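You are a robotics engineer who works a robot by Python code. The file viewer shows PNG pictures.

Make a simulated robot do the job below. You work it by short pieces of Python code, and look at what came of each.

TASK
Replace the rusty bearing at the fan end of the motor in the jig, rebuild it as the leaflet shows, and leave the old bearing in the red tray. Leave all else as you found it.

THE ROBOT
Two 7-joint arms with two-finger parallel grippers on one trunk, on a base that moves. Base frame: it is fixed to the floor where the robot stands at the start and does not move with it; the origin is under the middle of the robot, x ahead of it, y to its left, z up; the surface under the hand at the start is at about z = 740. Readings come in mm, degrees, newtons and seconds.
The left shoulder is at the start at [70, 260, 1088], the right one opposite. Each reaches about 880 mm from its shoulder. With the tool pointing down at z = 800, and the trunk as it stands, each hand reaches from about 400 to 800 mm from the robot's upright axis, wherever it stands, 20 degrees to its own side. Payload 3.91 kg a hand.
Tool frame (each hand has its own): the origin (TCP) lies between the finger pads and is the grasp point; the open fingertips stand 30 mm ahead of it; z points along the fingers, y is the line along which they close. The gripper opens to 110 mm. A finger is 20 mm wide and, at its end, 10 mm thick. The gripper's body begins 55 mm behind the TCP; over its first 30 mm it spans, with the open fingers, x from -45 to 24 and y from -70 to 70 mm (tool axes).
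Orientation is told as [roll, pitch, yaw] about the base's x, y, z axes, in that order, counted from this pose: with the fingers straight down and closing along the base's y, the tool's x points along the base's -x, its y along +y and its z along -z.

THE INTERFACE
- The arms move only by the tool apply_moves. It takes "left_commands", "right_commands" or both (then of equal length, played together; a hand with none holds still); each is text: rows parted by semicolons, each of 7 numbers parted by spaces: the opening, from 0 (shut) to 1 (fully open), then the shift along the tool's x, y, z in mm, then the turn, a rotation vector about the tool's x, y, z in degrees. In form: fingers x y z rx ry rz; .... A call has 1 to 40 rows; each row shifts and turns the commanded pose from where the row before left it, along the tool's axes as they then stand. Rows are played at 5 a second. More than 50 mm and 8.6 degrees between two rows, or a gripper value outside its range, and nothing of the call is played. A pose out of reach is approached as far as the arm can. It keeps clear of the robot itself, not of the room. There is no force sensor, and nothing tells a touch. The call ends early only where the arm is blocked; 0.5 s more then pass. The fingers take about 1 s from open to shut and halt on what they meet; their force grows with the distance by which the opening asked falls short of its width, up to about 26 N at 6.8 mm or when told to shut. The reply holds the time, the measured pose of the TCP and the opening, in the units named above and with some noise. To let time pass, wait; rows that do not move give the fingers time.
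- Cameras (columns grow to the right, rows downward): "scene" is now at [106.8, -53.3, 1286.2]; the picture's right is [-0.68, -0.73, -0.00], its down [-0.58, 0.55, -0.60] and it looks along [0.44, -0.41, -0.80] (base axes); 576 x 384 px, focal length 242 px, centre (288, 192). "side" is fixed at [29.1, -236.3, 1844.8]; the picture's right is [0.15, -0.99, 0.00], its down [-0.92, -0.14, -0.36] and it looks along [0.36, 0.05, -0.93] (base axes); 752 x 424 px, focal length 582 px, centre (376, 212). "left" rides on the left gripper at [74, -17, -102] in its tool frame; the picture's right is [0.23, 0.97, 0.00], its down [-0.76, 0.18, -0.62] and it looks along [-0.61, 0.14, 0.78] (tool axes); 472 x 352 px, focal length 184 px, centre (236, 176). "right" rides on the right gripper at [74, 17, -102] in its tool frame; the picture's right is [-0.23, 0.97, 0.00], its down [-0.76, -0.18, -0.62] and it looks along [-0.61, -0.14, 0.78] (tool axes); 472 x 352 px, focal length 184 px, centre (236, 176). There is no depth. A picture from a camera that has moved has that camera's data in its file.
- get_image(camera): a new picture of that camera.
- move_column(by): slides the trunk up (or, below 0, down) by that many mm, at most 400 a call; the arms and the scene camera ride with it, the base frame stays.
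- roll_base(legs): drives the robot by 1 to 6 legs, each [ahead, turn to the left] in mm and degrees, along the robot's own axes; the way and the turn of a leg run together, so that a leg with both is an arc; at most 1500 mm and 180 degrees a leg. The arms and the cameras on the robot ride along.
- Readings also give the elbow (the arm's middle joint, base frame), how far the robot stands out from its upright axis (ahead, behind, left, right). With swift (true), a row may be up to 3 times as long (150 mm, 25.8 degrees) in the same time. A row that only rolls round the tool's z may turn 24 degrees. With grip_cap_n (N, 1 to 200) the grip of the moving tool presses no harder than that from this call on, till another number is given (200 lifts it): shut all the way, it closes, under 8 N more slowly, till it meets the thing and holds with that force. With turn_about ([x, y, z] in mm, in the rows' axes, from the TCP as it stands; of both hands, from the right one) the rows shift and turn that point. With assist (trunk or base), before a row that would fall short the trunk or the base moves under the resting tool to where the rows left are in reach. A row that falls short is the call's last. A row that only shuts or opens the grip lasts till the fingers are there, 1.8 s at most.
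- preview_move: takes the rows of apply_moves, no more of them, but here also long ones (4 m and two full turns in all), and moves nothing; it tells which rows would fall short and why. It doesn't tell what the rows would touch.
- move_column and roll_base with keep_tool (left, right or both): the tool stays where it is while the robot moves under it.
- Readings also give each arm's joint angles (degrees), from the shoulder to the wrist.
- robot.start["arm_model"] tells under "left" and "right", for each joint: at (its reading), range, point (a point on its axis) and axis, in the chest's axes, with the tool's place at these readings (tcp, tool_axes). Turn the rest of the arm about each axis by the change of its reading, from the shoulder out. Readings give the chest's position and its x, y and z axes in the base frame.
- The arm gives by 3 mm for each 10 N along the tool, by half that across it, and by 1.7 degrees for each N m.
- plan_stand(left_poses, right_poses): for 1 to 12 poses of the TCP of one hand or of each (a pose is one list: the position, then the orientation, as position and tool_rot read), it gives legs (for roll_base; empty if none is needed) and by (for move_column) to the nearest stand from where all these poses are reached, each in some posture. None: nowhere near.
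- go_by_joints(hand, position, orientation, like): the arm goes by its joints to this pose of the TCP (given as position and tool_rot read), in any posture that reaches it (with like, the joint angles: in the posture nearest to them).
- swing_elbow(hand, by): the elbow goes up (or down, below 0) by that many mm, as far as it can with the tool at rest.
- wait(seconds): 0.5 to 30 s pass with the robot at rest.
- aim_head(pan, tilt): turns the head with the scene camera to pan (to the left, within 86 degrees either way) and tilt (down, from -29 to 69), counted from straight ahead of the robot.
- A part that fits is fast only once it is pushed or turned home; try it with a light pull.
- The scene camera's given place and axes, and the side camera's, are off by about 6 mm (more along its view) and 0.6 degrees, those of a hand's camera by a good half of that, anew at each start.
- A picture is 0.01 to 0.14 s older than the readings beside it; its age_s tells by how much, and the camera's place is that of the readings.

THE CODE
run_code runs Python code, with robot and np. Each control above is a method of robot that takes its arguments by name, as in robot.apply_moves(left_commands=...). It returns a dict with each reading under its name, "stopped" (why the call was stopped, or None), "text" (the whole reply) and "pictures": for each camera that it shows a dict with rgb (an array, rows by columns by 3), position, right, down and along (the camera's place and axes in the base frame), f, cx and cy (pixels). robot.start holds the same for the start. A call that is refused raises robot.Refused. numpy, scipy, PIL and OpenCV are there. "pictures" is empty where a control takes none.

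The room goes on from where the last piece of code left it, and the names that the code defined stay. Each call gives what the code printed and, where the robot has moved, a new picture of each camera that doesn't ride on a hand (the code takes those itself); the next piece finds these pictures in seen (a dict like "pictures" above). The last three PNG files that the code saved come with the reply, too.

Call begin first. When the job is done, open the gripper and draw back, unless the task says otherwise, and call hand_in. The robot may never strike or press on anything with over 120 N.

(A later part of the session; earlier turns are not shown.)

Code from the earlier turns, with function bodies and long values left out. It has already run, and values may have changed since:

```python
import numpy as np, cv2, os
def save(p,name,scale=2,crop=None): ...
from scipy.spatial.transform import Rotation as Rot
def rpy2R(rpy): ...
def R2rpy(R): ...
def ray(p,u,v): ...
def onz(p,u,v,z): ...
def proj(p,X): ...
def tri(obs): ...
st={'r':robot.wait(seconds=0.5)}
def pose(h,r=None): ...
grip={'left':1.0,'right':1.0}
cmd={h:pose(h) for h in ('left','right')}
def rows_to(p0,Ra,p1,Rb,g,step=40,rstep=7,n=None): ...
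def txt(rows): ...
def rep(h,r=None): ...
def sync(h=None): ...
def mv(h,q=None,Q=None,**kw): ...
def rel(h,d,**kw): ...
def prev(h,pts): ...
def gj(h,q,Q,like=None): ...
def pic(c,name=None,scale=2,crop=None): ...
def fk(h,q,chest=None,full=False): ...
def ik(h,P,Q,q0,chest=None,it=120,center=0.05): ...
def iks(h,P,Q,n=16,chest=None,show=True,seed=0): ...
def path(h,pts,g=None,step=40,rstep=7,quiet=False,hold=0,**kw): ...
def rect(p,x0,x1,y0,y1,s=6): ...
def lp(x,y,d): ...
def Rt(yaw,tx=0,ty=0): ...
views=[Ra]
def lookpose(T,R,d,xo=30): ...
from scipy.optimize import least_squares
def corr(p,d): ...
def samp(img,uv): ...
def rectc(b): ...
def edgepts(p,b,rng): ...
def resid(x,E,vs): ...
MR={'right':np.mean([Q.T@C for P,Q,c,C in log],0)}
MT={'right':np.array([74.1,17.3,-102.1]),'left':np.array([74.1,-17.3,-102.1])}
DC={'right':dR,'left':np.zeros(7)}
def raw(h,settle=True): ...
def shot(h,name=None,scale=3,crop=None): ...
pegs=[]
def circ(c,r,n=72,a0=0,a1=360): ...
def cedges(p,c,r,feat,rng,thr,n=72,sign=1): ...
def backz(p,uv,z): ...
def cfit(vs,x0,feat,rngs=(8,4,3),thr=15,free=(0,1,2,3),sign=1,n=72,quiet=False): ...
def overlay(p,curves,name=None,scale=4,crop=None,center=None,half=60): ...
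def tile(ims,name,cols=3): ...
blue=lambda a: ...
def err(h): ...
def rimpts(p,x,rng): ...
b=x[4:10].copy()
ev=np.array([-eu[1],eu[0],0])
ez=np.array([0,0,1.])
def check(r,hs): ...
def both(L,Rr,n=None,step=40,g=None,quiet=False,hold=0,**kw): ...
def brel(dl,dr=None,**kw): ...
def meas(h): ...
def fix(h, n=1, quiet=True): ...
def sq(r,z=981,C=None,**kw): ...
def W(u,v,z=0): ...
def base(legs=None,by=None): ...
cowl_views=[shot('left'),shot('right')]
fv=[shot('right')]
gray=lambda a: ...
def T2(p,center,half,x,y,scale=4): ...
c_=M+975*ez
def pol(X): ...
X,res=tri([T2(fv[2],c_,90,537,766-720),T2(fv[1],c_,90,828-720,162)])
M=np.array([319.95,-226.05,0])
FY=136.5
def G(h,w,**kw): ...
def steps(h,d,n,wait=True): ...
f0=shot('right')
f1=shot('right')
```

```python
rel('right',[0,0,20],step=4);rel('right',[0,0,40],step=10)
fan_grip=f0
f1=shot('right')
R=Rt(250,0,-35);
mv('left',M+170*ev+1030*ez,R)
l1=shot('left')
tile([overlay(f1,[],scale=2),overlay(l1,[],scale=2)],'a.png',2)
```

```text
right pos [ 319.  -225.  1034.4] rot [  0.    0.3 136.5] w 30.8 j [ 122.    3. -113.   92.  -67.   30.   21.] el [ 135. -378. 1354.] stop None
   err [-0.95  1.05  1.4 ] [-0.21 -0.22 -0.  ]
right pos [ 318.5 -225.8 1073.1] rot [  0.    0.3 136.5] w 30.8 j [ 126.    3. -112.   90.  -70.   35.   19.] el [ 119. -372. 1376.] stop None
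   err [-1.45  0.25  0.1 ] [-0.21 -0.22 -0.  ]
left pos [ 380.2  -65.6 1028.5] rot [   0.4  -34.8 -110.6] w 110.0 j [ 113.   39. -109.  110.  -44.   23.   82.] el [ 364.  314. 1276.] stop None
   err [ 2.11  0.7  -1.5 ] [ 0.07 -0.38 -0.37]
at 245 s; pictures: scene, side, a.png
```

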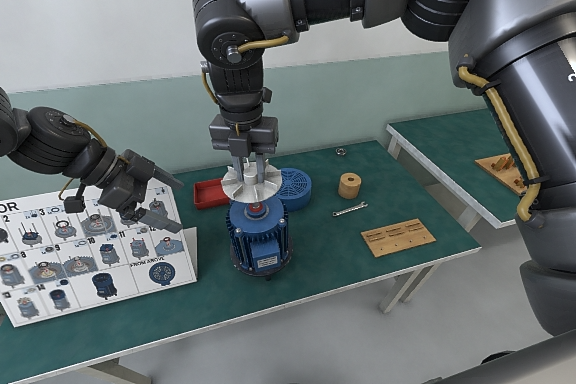

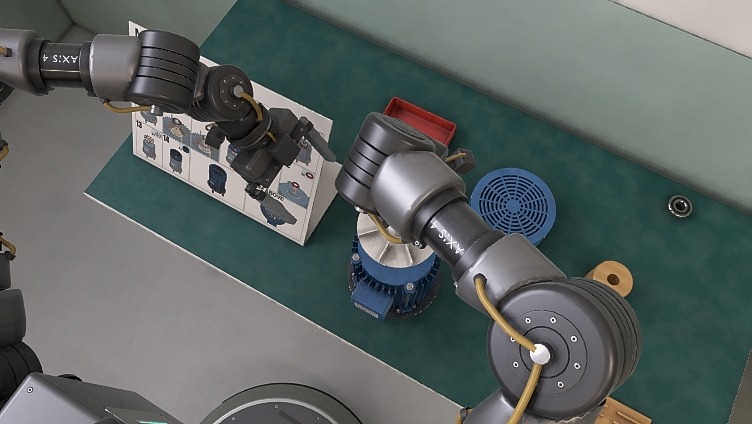

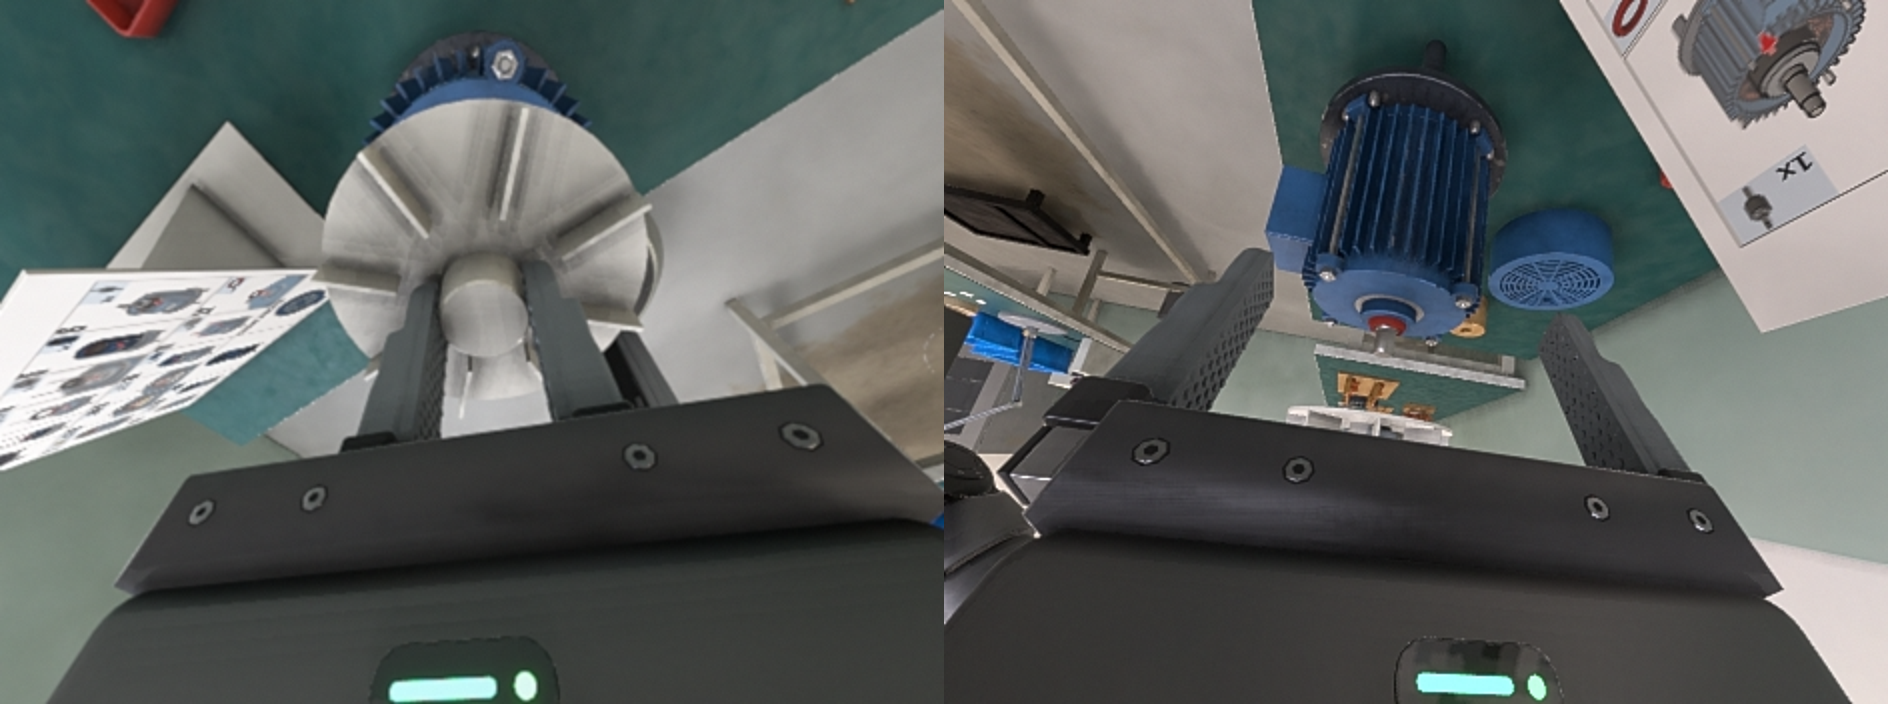

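```python
mv('left',W(380,130,1120),Rt(250),quiet=True)
FP=W(455,-610)
prev('right',[(W(378,-300,1073),None),(FP+900*ez,None),(FP+775*ez,None)])
path('right',[(W(378,-300,1073),None),(FP+900*ez,None),(FP+800*ez,None)]);fix('right',quiet=False)
def down(h,zmin,dz=1.5,thr=1.6,show=True):
    st['r']=robot.wait(seconds=.5);e0=err(h)[2];es=[]
    while cmd[h][0][2]>zmin+1e-6:
        rel(h,[0,0,-min(dz,cmd[h][0][2]-zmin)],quiet=True);e=err(h);es.append((round(cmd[h][0][2],1),round(pose(h)[0][2],1)))
        if e[2]-e0>thr: break
    if show: print([(float(a),float(b)) for a,b in es],err(h))
mv('right',FP+786*ez,quiet=True);down('right',770)
c=shot('right','a.png',2)
```

```text
every row is in reach
right pos [ 220.3 -729.6  802.1] rot [  0.2   0.2 136.5] w 30.8 j [  89.   38. -125.   40.  -64.   26.  -59.] el [  38. -578. 1138.] stop None
   err [ 1.37 -0.77  2.1 ] [-0.28 -0.01 -0.  ]
right fixed err [-0.83  2.03  0.   -0.28 -0.01 -0.  ]
[(784.5, 784.4), (783.0, 783.6), (781.5, 781.6), (780.0, 779.8), (778.5, 779.9), (777.0, 777.8), (775.5, 776.1), (774.0, 775.7), (772.5, 775.4), (771.0, 775.4)] [-1.03  0.33  4.4   0.14 -0.14 -0.1 ]
at 261 s; pictures: scene, side, a.png
```

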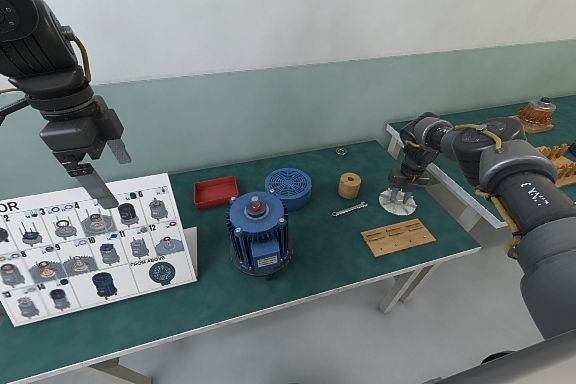

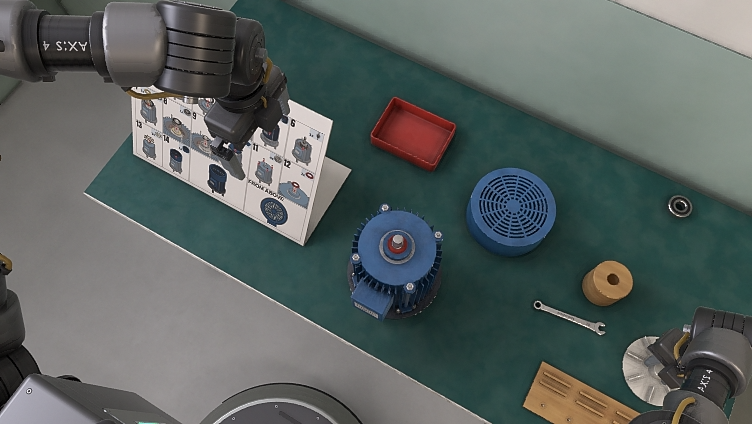

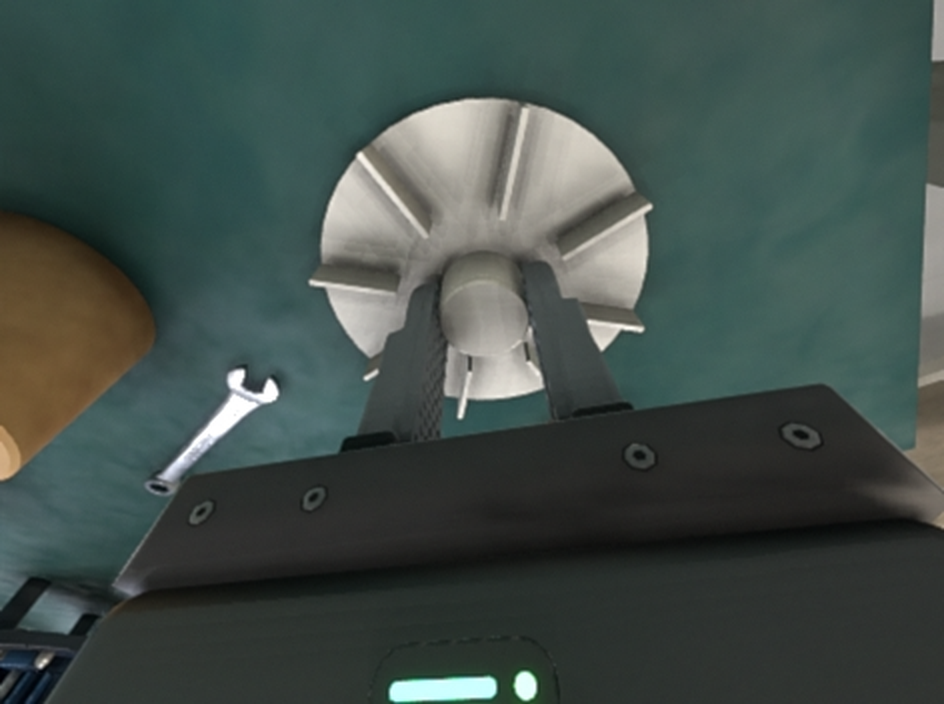

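```python
rel('right',[0,0,4],quiet=True);fan_put=pose('right');G('right',44)
rel('right',[0,0,60],step=20,quiet=True);fan_tab_view=shot('right')
path('right',[(W(400,-450,1050),None),(M+1060*ez,Rt(160))],g=1,quiet=True);fix('right')
sv=[]
for yaw in (160,250,340-20,250,160,70,10):
    R=Rt(yaw);mv('right',lookpose(M+955*ez,R,72,10),R,quiet=True)
    if yaw not in [v['yaw'] for v in sv]: sv.append(shot('right'));sv[-1]['yaw']=yaw
tile([overlay(c,[],center=M+955*ez,half=100,scale=3.2) for c in sv],'a.png',3)
```

```text
right grip 44 -> 43.8 err [-1.13  1.83  0.2   0.21 -0.07 -0.2 ]
at 288 s; pictures: scene, side, a.png
```

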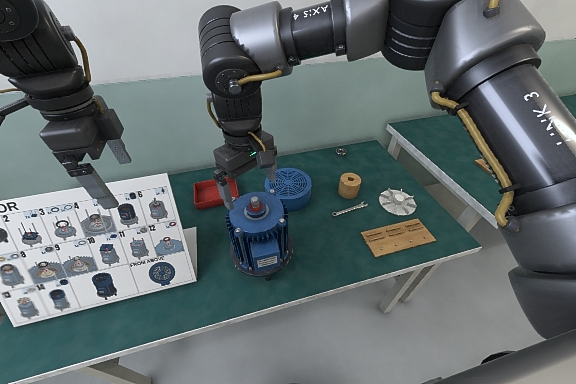

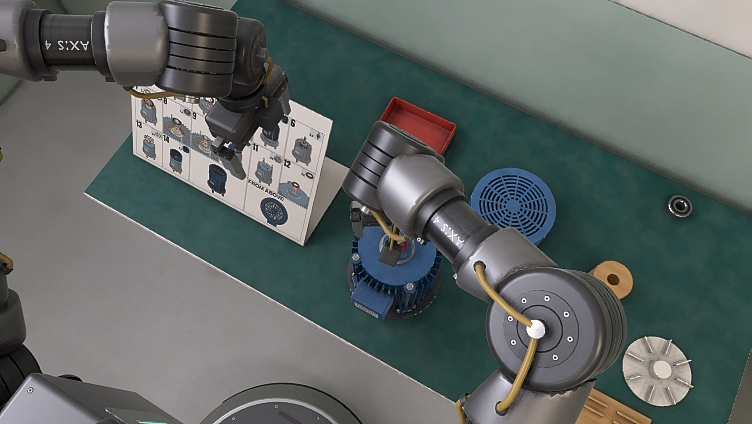

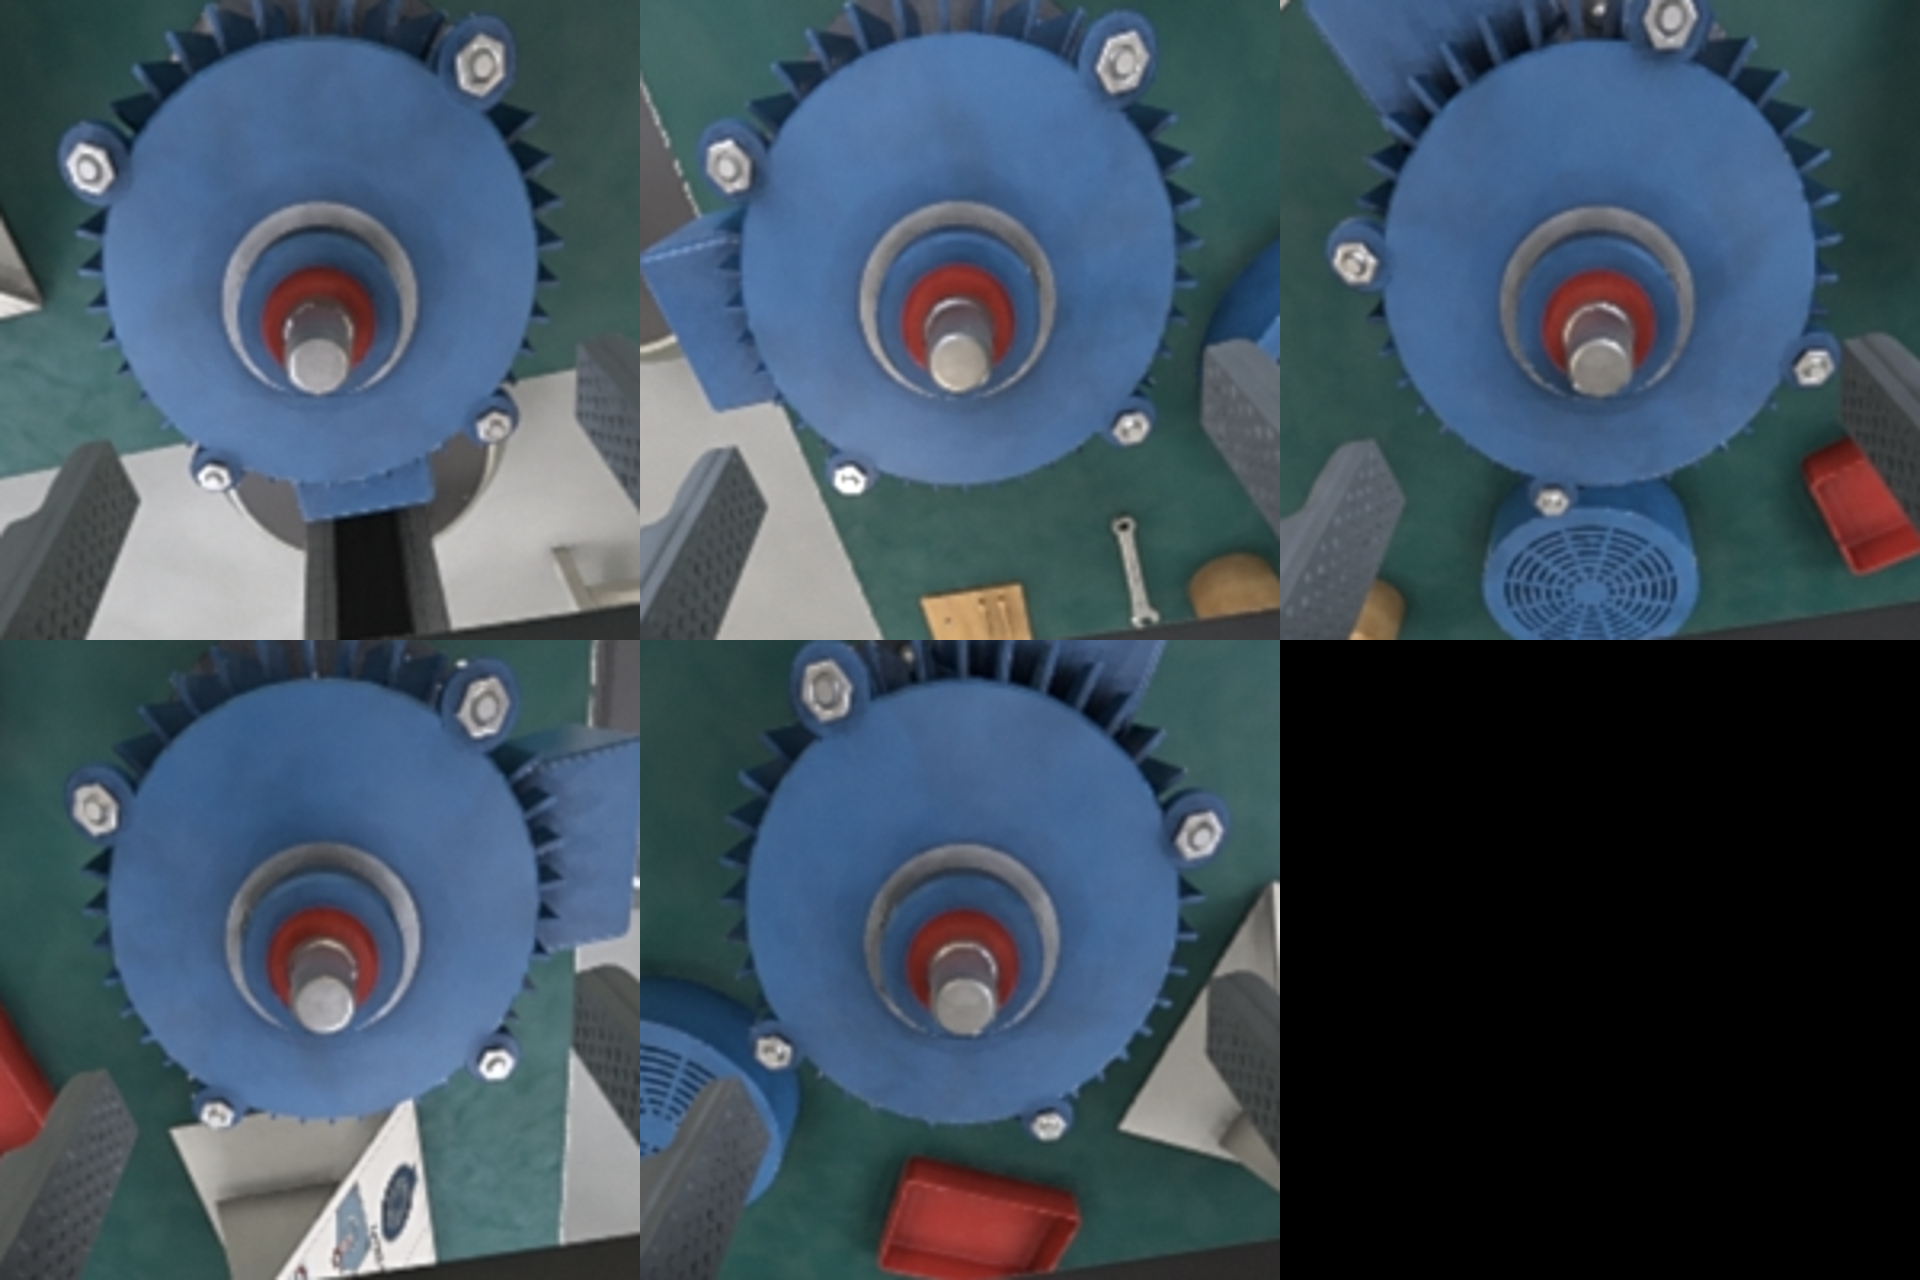

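```python
def sidepose(T,ang,tilt=48,dist=160,row=-20):
    # camera looks at T from azimuth ang (deg); T appears 'row' deg above the picture's centre... 
    yaw=ang+180;R=Rt(yaw,0,-tilt);C=R@MR['right']
    d=C[:,2]*np.cos(np.radians(row))+C[:,1]*np.sin(np.radians(row))
    return R,d
def viewpose(h,T,ang,tilt=45,dist=165,row=-12):
    R=Rt(ang+180,0,-tilt);C=R@MR[h]
    d=C[:,2]*np.cos(np.radians(row))+C[:,1]*np.sin(np.radians(row))
    return np.array(T)-d*dist-R@MT[h],R
P,R=viewpose('right',M+960*ez,-110,tilt=52,dist=190,row=-8);print(P-M,(P+R@[0,0,30])-M,P+R@MT['right']-M)
mv('right',M+1040*ez,Rt(70),quiet=True)
path('right',[(P+60*ez,R),(P,R)])
sd=[shot('right')]
overlay(sd[0],[circ(M+945*ez,64)],'a.png',center=M+955*ez,half=90,scale=7);
```

```text
[-25.18 -55.51 982.05] [-17.09 -33.3  963.58] [ -84.55 -168.07  986.52]
right pos [ 292.5 -282.1  979.5] rot [ -0.1 -52.   69.9] w 109.8 j [ 101.   42. -112.  109.  -24.   22.   76.] el [  15. -592. 1209.] stop None
   err [-2.27 -0.54 -2.55] [-0.02 -0.06 -0.18]
at 294 s; pictures: scene, side, a.png
```

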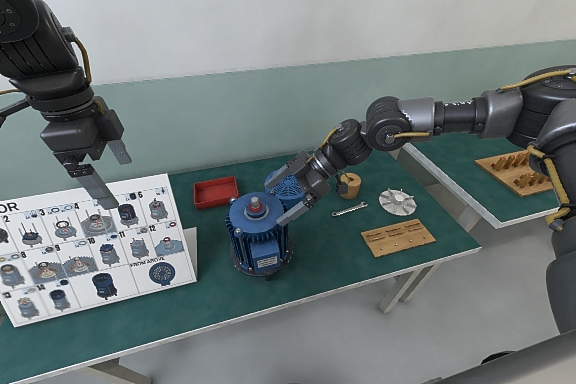

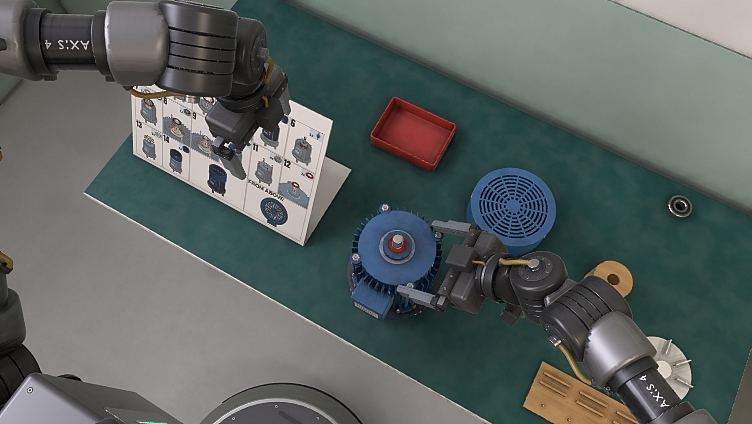

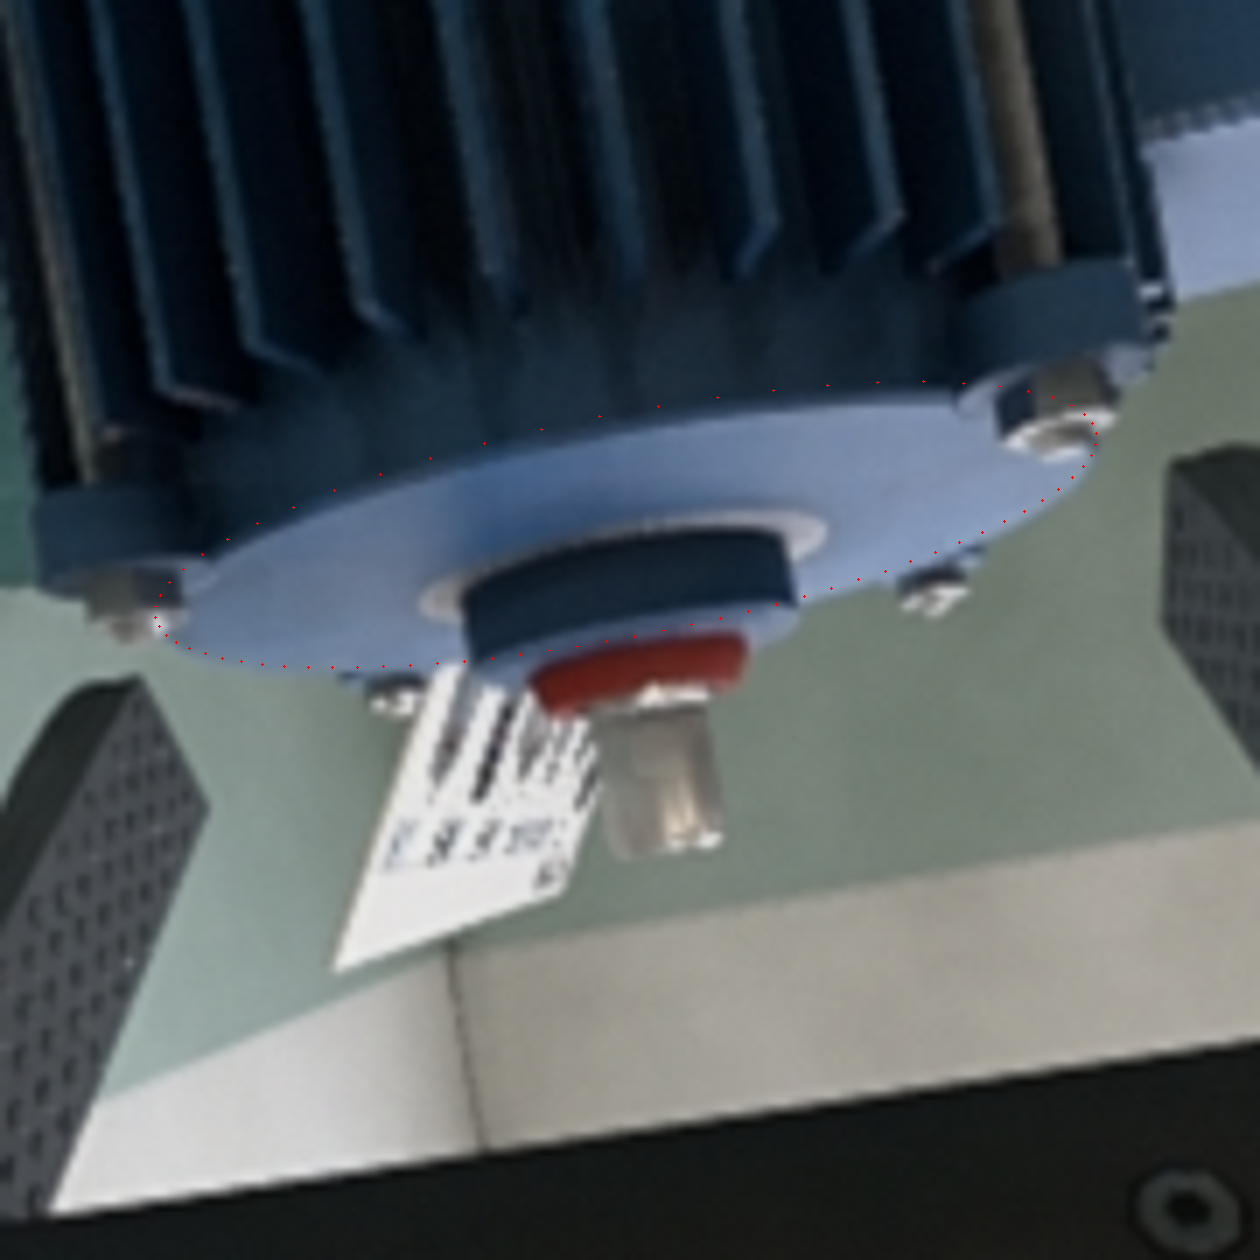

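```python
def plane(p,O,e1,e2,r1,r2,s=12,grid=5,curves=(),gam=1.0,lab0=(0,0)):
    X,Y=np.meshgrid(np.arange(r1[0],r1[1],1/s)+.5/s,np.arange(r2[1],r2[0],-1/s)-.5/s)
    uv=proj(p,O+X[...,None]*e1+Y[...,None]*e2).astype(np.float32)
    im=cv2.remap(p['rgb'],uv[...,0]-.5,uv[...,1]-.5,cv2.INTER_CUBIC)
    if gam!=1: im=(255*(im/255.)**gam).astype(np.uint8)
    im=np.ascontiguousarray(im)
    if grid:
        gx=np.arange(np.ceil((r1[0]+lab0[0])/grid)*grid,r1[1]+lab0[0],grid);gy=np.arange(np.ceil((r2[0]+lab0[1])/grid)*grid,r2[1]+lab0[1],grid)
        for x in gx:
            px=int((x-lab0[0]-r1[0])*s);cv2.putText(im,'%d'%x,(px-8,12),0,.38,(255,255,0),1)
            for y in gy: cv2.drawMarker(im,(px,int((r2[1]-y+lab0[1])*s)),(255,255,0),cv2.MARKER_CROSS,5,1)
        for y in gy: cv2.putText(im,'%d'%y,(0,int((r2[1]-y+lab0[1])*s)+4),0,.38,(255,255,0),1)
    cols=[(255,0,0),(0,255,0),(255,0,255),(0,255,255),(255,128,0)];n=np.cross(e1,e2);c=p['position']
    for k,cu in enumerate(curves):
        cu=np.atleast_2d(cu);D=cu-c;Z=c+D*(((O-c)@n)/(D@n))[:,None]-O
        for x,y in zip(Z@e1,Z@e2): cv2.circle(im,(int((x-r1[0])*s),int((r2[1]-y)*s)),1,cols[k%5],-1)
    return im
def sideview(p,T,w=30,zr=(-20,20),**kw):
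    T=np.array(T,float);d=T-p['position'];d[2]=0;d/=np.linalg.norm(d);e1=np.cross(d,ez)
    return plane(p,T,e1,ez,(-w,w),zr,lab0=(0,T[2]),**kw)
def topview(p,T,w=15,**kw):
    return plane(p,np.array(T,float),np.array([1.,0,0]),np.array([0,1.,0]),(-w,w),(-w,w),**kw)
red=lambda a:a[...,0]-0.5*(a[...,1]+a[...,2])
print('shield');shield=cfit(sv,[*M[:2],947,62],lambda a:a[...,2],rngs=(4,2),thr=25)
print('ring');ring=cfit(sv,[*M[:2],947,28],lambda a:a[...,0],rngs=(3,2),thr=25)
print('seal');seal=cfit(sv,[*M[:2],958,15],red,rngs=(3,2),thr=25)
N0=[M+71*np.array([np.cos(a),np.sin(a),0])+952*ez for a in np.radians([24,114,204,294])]
tile([sideview(sd[0],M+965*ez,35,(-25,25),s=14,gam=.7),sideview(sd[0],N0[2],18,(-20,12),s=20,gam=.7)],'a.png',2)
tile([topview(v,n,10,s=14) for n in N0 for v in sv],'b.png',5)
```

```text
shield
fit [ 319.99 -225.74  944.86   64.25] n [57, 62, 65, 57, 62] med res 0.28678199569830554
ring
fit [ 319.87 -225.78  946.28   29.28] n [63, 60, 55, 61, 58] med res 0.2106345900445099
seal
fit [ 320.04 -225.6   959.76   16.18] n [58, 60, 52, 59, 59] med res 0.3308749897978478
at 294 s; pictures: a.png, b.png
```

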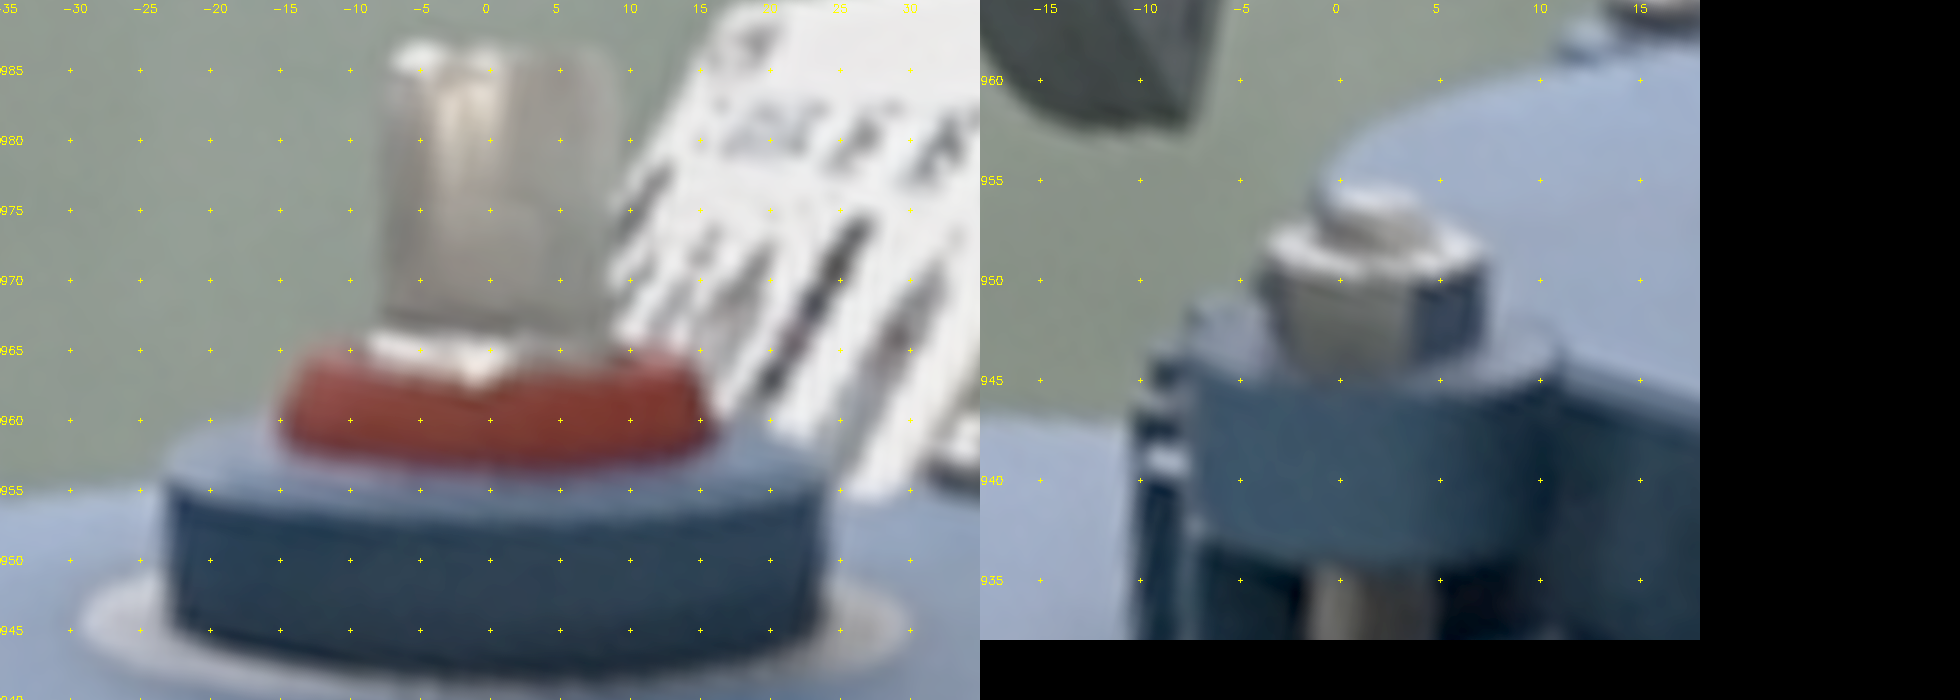

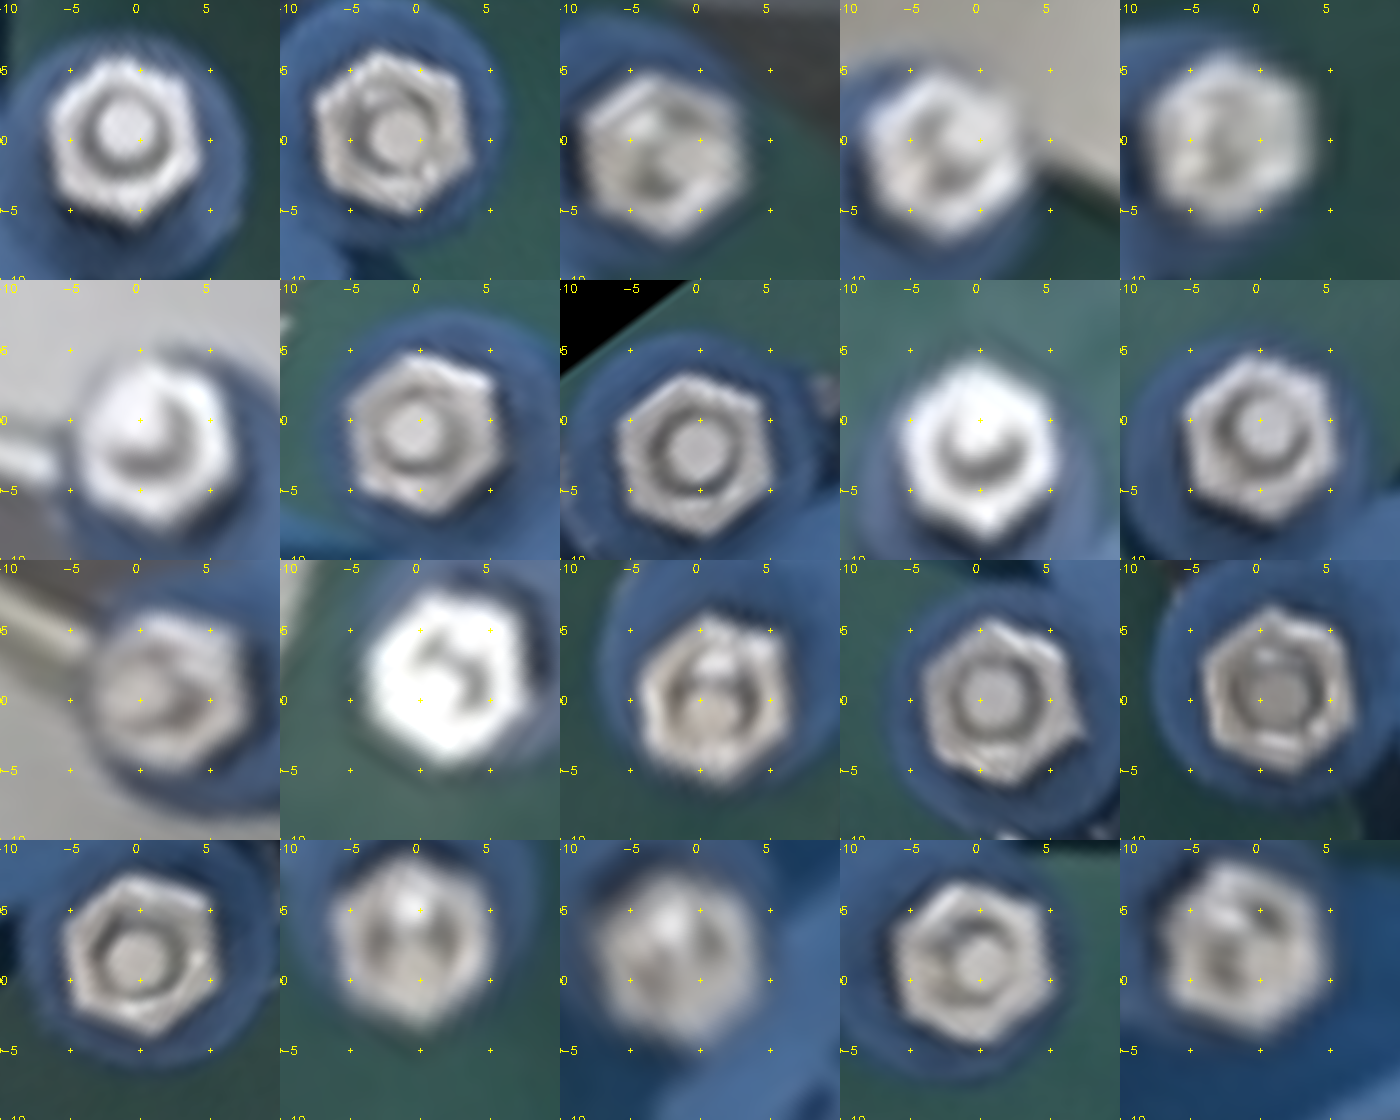

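```python
path('right',[(cmd['right'][0]+[-10,-25,60],None),(M+1050*ez,Rt(70)),(M+1030*ez,Rt(160))],quiet=True)
CIRC=[(shield,lambda a:a[...,2],25),(ring,lambda a:a[...,0],25)]
def shiftp(p,d):
    q=dict(p);q['position']=p['position']+d
    if 'P' in p:q['P']=p['P']+d
    return q
def vloc(p,circs=None,zw=1.0,rngs=(4,2,2)):
    circs=circs or CIRC;d=np.zeros(3)
    for rng in rngs:
        E=[cedges(shiftp(p,d),c[0][:3],c[0][3],c[1],rng,c[2],n=120,sign=(c[3] if len(c)>3 else 1)) for c in circs]
        f=lambda d:np.concatenate([np.linalg.norm(backz(shiftp(p,d),e,c[0][2])[:,:2]-c[0][:2],axis=1)-c[0][3] for c,e in zip(circs,E)]+[[d[2]*zw]])
        s=least_squares(f,d,loss='cauchy',f_scale=.25);d=s.x
    return d,[len(e) for e in E],np.median(abs(s.fun))
for dd in [(0,0,0),(.5,0,0),(.5,0,0),(0,.5,0),(0,.5,0),(-1,-1,0),(0,0,-10),(0,0,10),(0,0,0)]:
    rel('right',dd,quiet=True);p=shot('right');d,n,res=vloc(p);print(dd,'meas',p['P']-cmd['right'][0],'vis',p['P']+d-cmd['right'][0],n,round(res,2),st['r']['chest position'])
```

```text
(0, 0, 0) meas [-0.23 -1.04 -0.14] vis [-0.22 -1.49  0.16] [93, 106] 0.15 [-146.7, -0.1, 1163.8]
(0.5, 0, 0) meas [-0.5  -1.14 -0.34] vis [-0.53 -1.51 -0.13] [97, 107] 0.15 [-146.7, -0.1, 1163.8]
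(0.5, 0, 0) meas [-1.03 -1.14 -0.34] vis [-1.04 -1.49 -0.03] [92, 106] 0.15 [-146.6, -0.1, 1163.8]
(0, 0.5, 0) meas [ 0.42 -0.75 -0.78] vis [-0.27 -1.24 -0.2 ] [92, 106] 0.13 [-146.7, -0.1, 1163.8]
(0, 0.5, 0) meas [-0.48 -1.23 -0.09] vis [-0.83 -1.1  -0.44] [96, 108] 0.14 [-146.6, -0.1, 1163.8]
(-1, -1, 0) meas [-0.76 -0.88 -0.07] vis [-0.45 -1.25 -0.55] [90, 107] 0.14 [-146.7, -0.1, 1163.8]
(0, 0, -10) meas [-0.87 -0.34 -0.94] vis [-0.77 -0.57 -0.8 ] [91, 105] 0.14 [-146.5, -0.2, 1163.8]
(0, 0, 10) meas [-1.78 -0.19 -0.39] vis [-1.76 -0.46 -0.19] [91, 107] 0.16 [-146.4, 0.1, 1163.9]
(0, 0, 0) meas [-1.52 -0.32 -0.38] vis [-1.64 -0.42 -0.42] [95, 105] 0.15 [-147.4, -0.4, 1162.2]
at 307 s; pictures: scene, side
```

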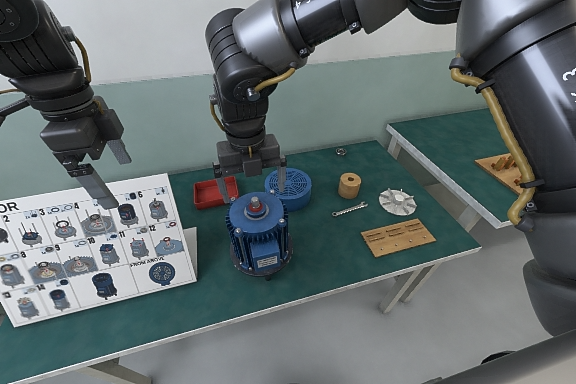

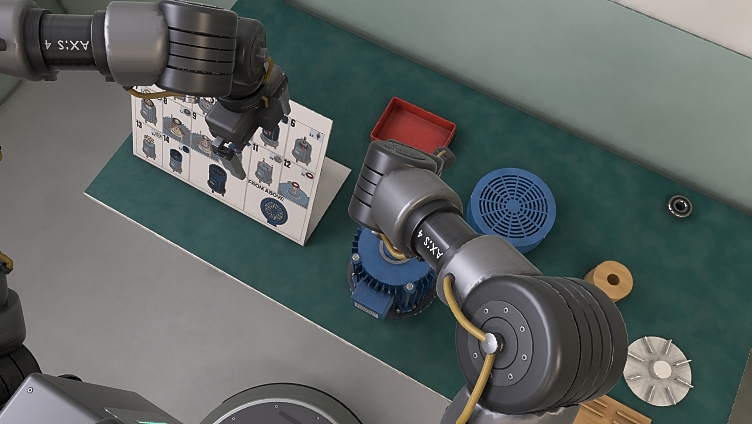

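```python
M=np.array([319.95,-225.8,0])
def goto(h,P,R=None,vis=False,tol=.45,n=4,circs=None,gain=.8,quiet=False,step=20,zfix=True):
    P=np.array(P,float);R=cmd[h][1] if R is None else R
    mv(h,P,R,quiet=True,step=step)
    for i in range(n+1):
        p=shot(h);Pm=p['P']
        if vis:
            d,nn,res=vloc(p,circs)
            if np.abs(d).max()<2 and sum(nn)>25: Pm=Pm+d;p=shiftp(p,d)
            else: print('vloc rejected',d,nn)
        e=Pm-P
        if not zfix: e[2]=0
        er=np.degrees(Rot.from_matrix(p['Q']@R.T).as_rotvec())
        if (np.abs(e).max()<tol and np.abs(er).max()<.35) or i==n: break
        cmd[h]=(P+gain*e,Rot.from_rotvec(er*gain*(np.abs(er)>.15),degrees=True).as_matrix()@R);mv(h,P,R,quiet=True)
    if not quiet: print(h,'at',P,'err',e,er,'it',i)
    return p
mv('right',None,None,g=38/110,quiet=True)
p=goto('right',M+995*ez,Rt(160),vis=True)
def touch(h,zmin,dz=1,thr=1.8):
    es=[]
    while cmd[h][0][2]>zmin+1e-6:
        rel(h,[0,0,-min(dz,cmd[h][0][2]-zmin)],quiet=True);e=err(h);es.append((round(float(cmd[h][0][2]),1),round(float(pose(h)[0][2]),1)))
        if e[2]>thr: break
    print(es,err(h))
touch('right',982)
p=shot('right');print(p['P'],vloc(p));overlay(p,[circ(seal[:3],seal[3])],'a.png',center=M+960*ez,half=60,scale=8);
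```

```text
right at [ 319.95 -225.8   995.  ] err [ 0.13 -0.4  -0.43] [-0.09 -0.11 -0.15] it 2
[(994.0, 993.8), (993.0, 991.5), (992.0, 991.6), (991.0, 991.5), (990.0, 988.5), (989.0, 988.4), (988.0, 987.1), (987.0, 987.1), (986.0, 987.1), (985.0, 987.1)] [-0.85  0.3   2.1  -0.03 -0.09 -0.2 ]
[ 319.23 -225.77  987.22] (array([ 0.94, -0.62, -0.22]), [62, 55], np.float64(0.10912408027215648))
at 317 s; pictures: scene, side, a.png
```

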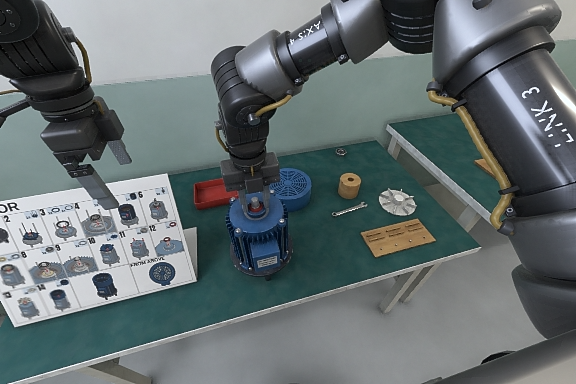

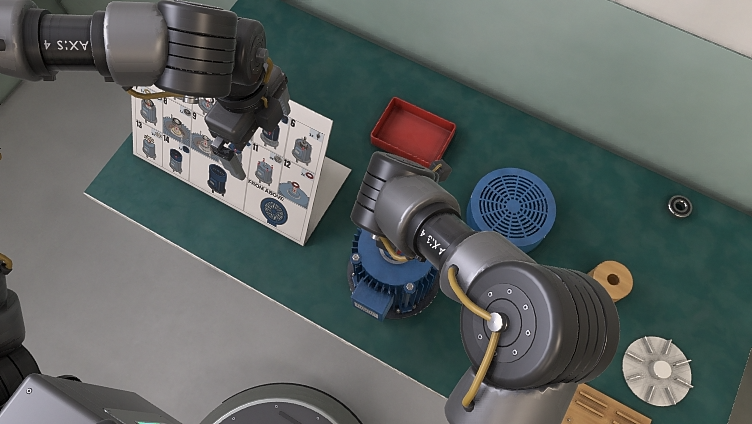

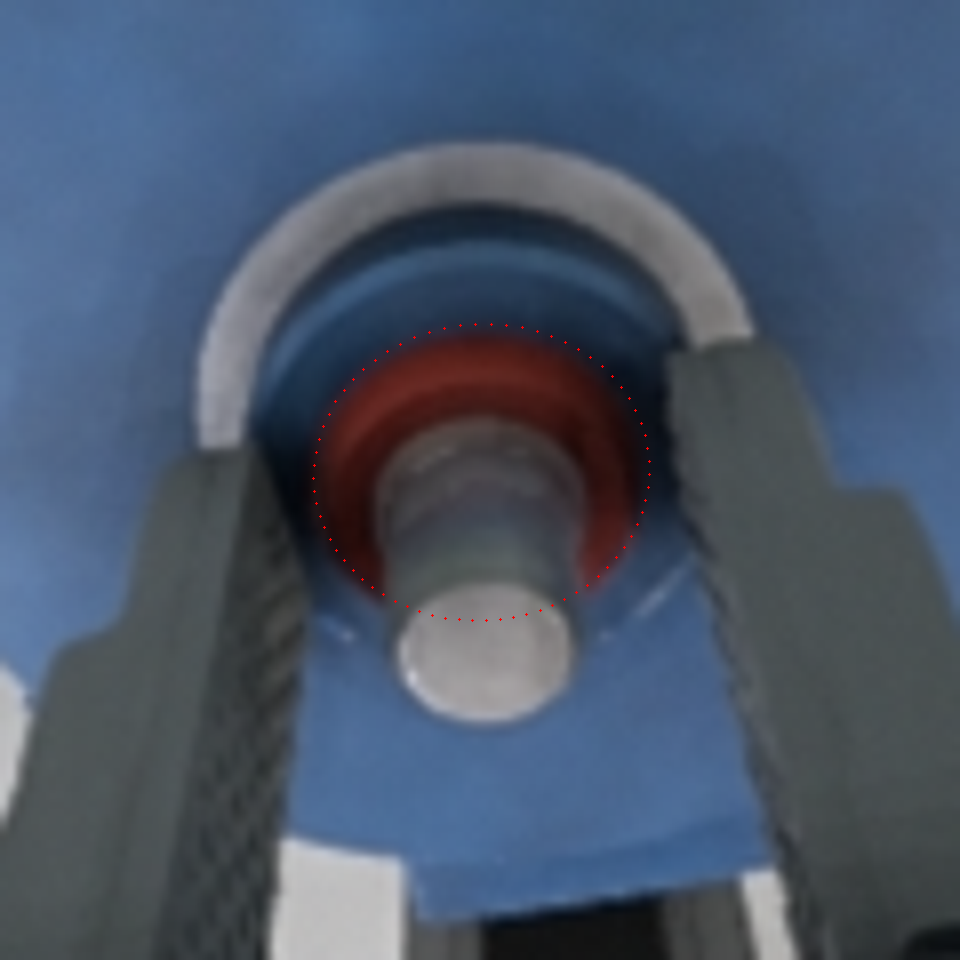

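```python
mv('right',M+987.6*ez,quiet=True)
G('right',0,grip_cap_n=18)
seal_grip=shot('right');print(seal_grip['P'])
steps('right',[0,0,2],4)
p=shot('right')
tile([overlay(q,[circ(seal[:3],seal[3])],center=M+960*ez,half=60,scale=6) for q in (seal_grip,p)],'a.png')
```

```text
right grip 0 -> 30.8 err [ 0.45 -0.3  -0.7  -0.03 -0.09 -0.  ]
[ 320.33 -226.35  986.96]
[ 319.95 -225.8   989.6 ] err [-0.55  0.7  -1.1  -0.03 -0.09 -0.  ] w 30.8
[ 319.95 -225.8   991.6 ] err [ 0.15  0.9  -1.2  -0.03 -0.09 -0.  ] w 30.8
[ 319.95 -225.8   993.6 ] err [ 0.15  1.   -1.3  -0.03 -0.09 -0.  ] w 30.8
[ 319.95 -225.8   995.6 ] err [-0.15 -0.5  -1.4  -0.03 -0.09 -0.  ] w 30.8
at 324 s; pictures: scene, side, a.png
```

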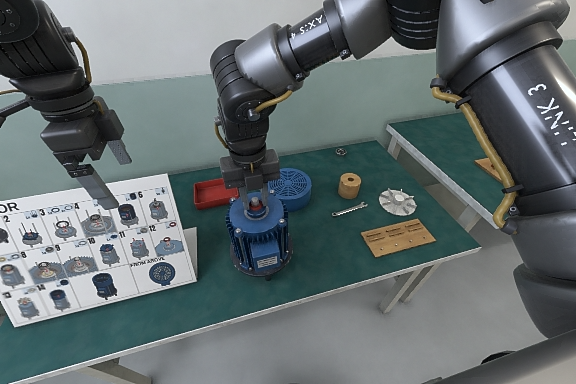

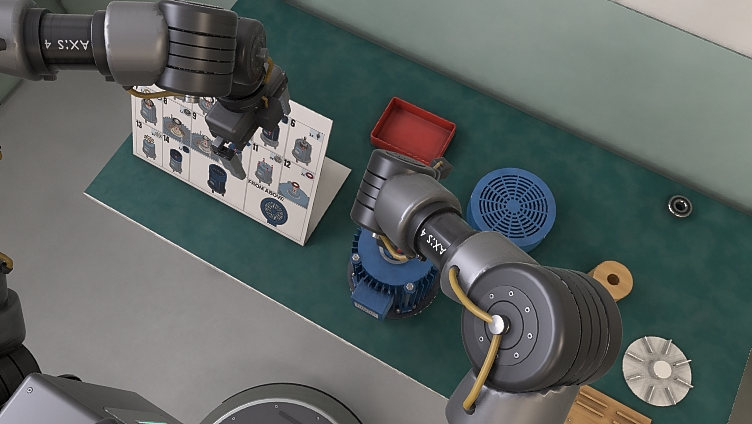

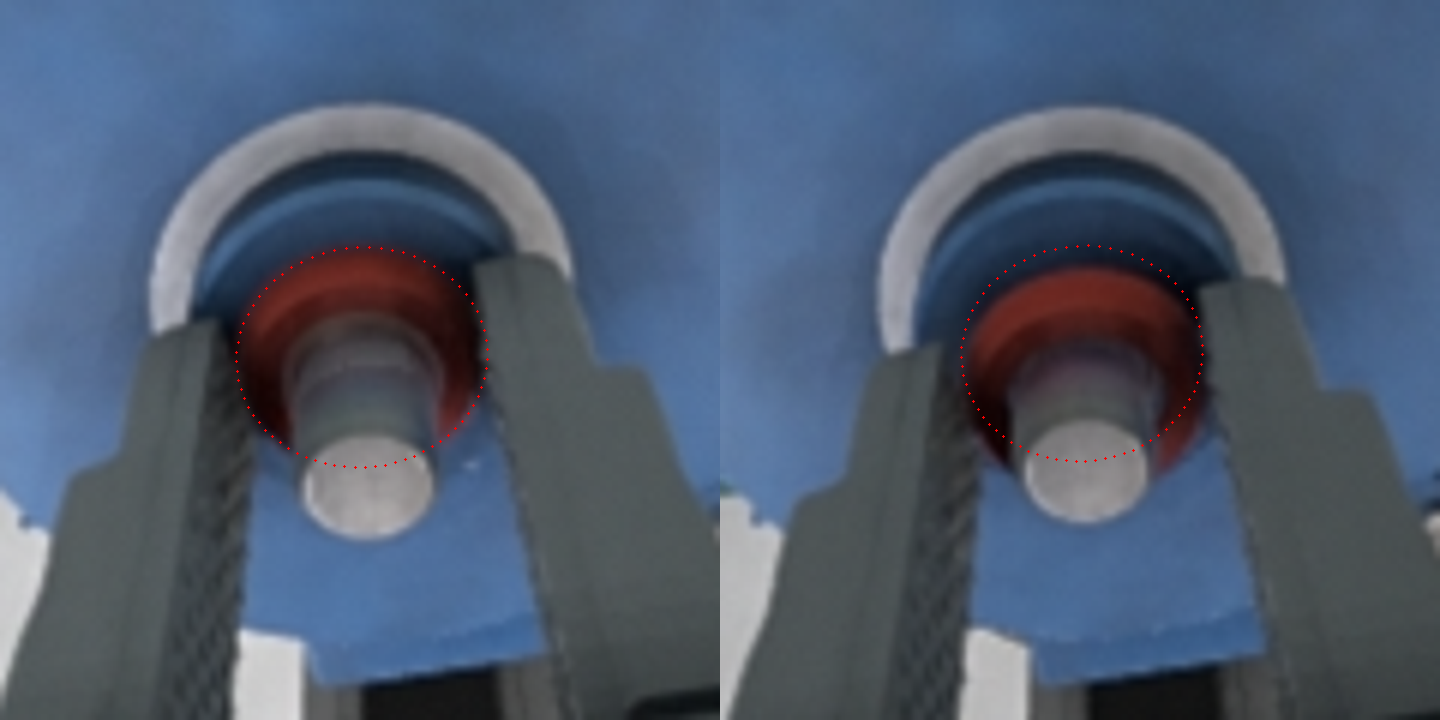

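```python
rel('right',[0,0,30],step=4,quiet=True);rel('right',[0,0,30],quiet=True)
p=shot('right');seal_held=p
cv=[corr(v,DC['right']) for v in views]
bu=np.array([np.cos(np.radians(b[3])),np.sin(np.radians(b[3])),0]);bv=np.array([-bu[1],bu[0],0]);B0=np.array([b[0],b[1],0])
tile([plane(cv[i],B0+z*ez,bv,-bu,(-110,110),(-50,50),s=4,grid=10) for z in (746.3,752) for i in (1,7,2)],'b.png',2)
overlay(p,[],'a.png',center=p['P']+p['Q']@[0,0,28],half=50,scale=6);
print([(np.array([bu,bv,ez])@(x-B0)) for x in pegs])
```

```text
[array([-27.59,  75.43, 752.59]), array([-27.39,  25.61, 752.47]), array([-27.13, -24.7 , 752.99]), array([-26.97, -74.63, 752.92])]
at 328 s; pictures: scene, side, b.png, a.png
```

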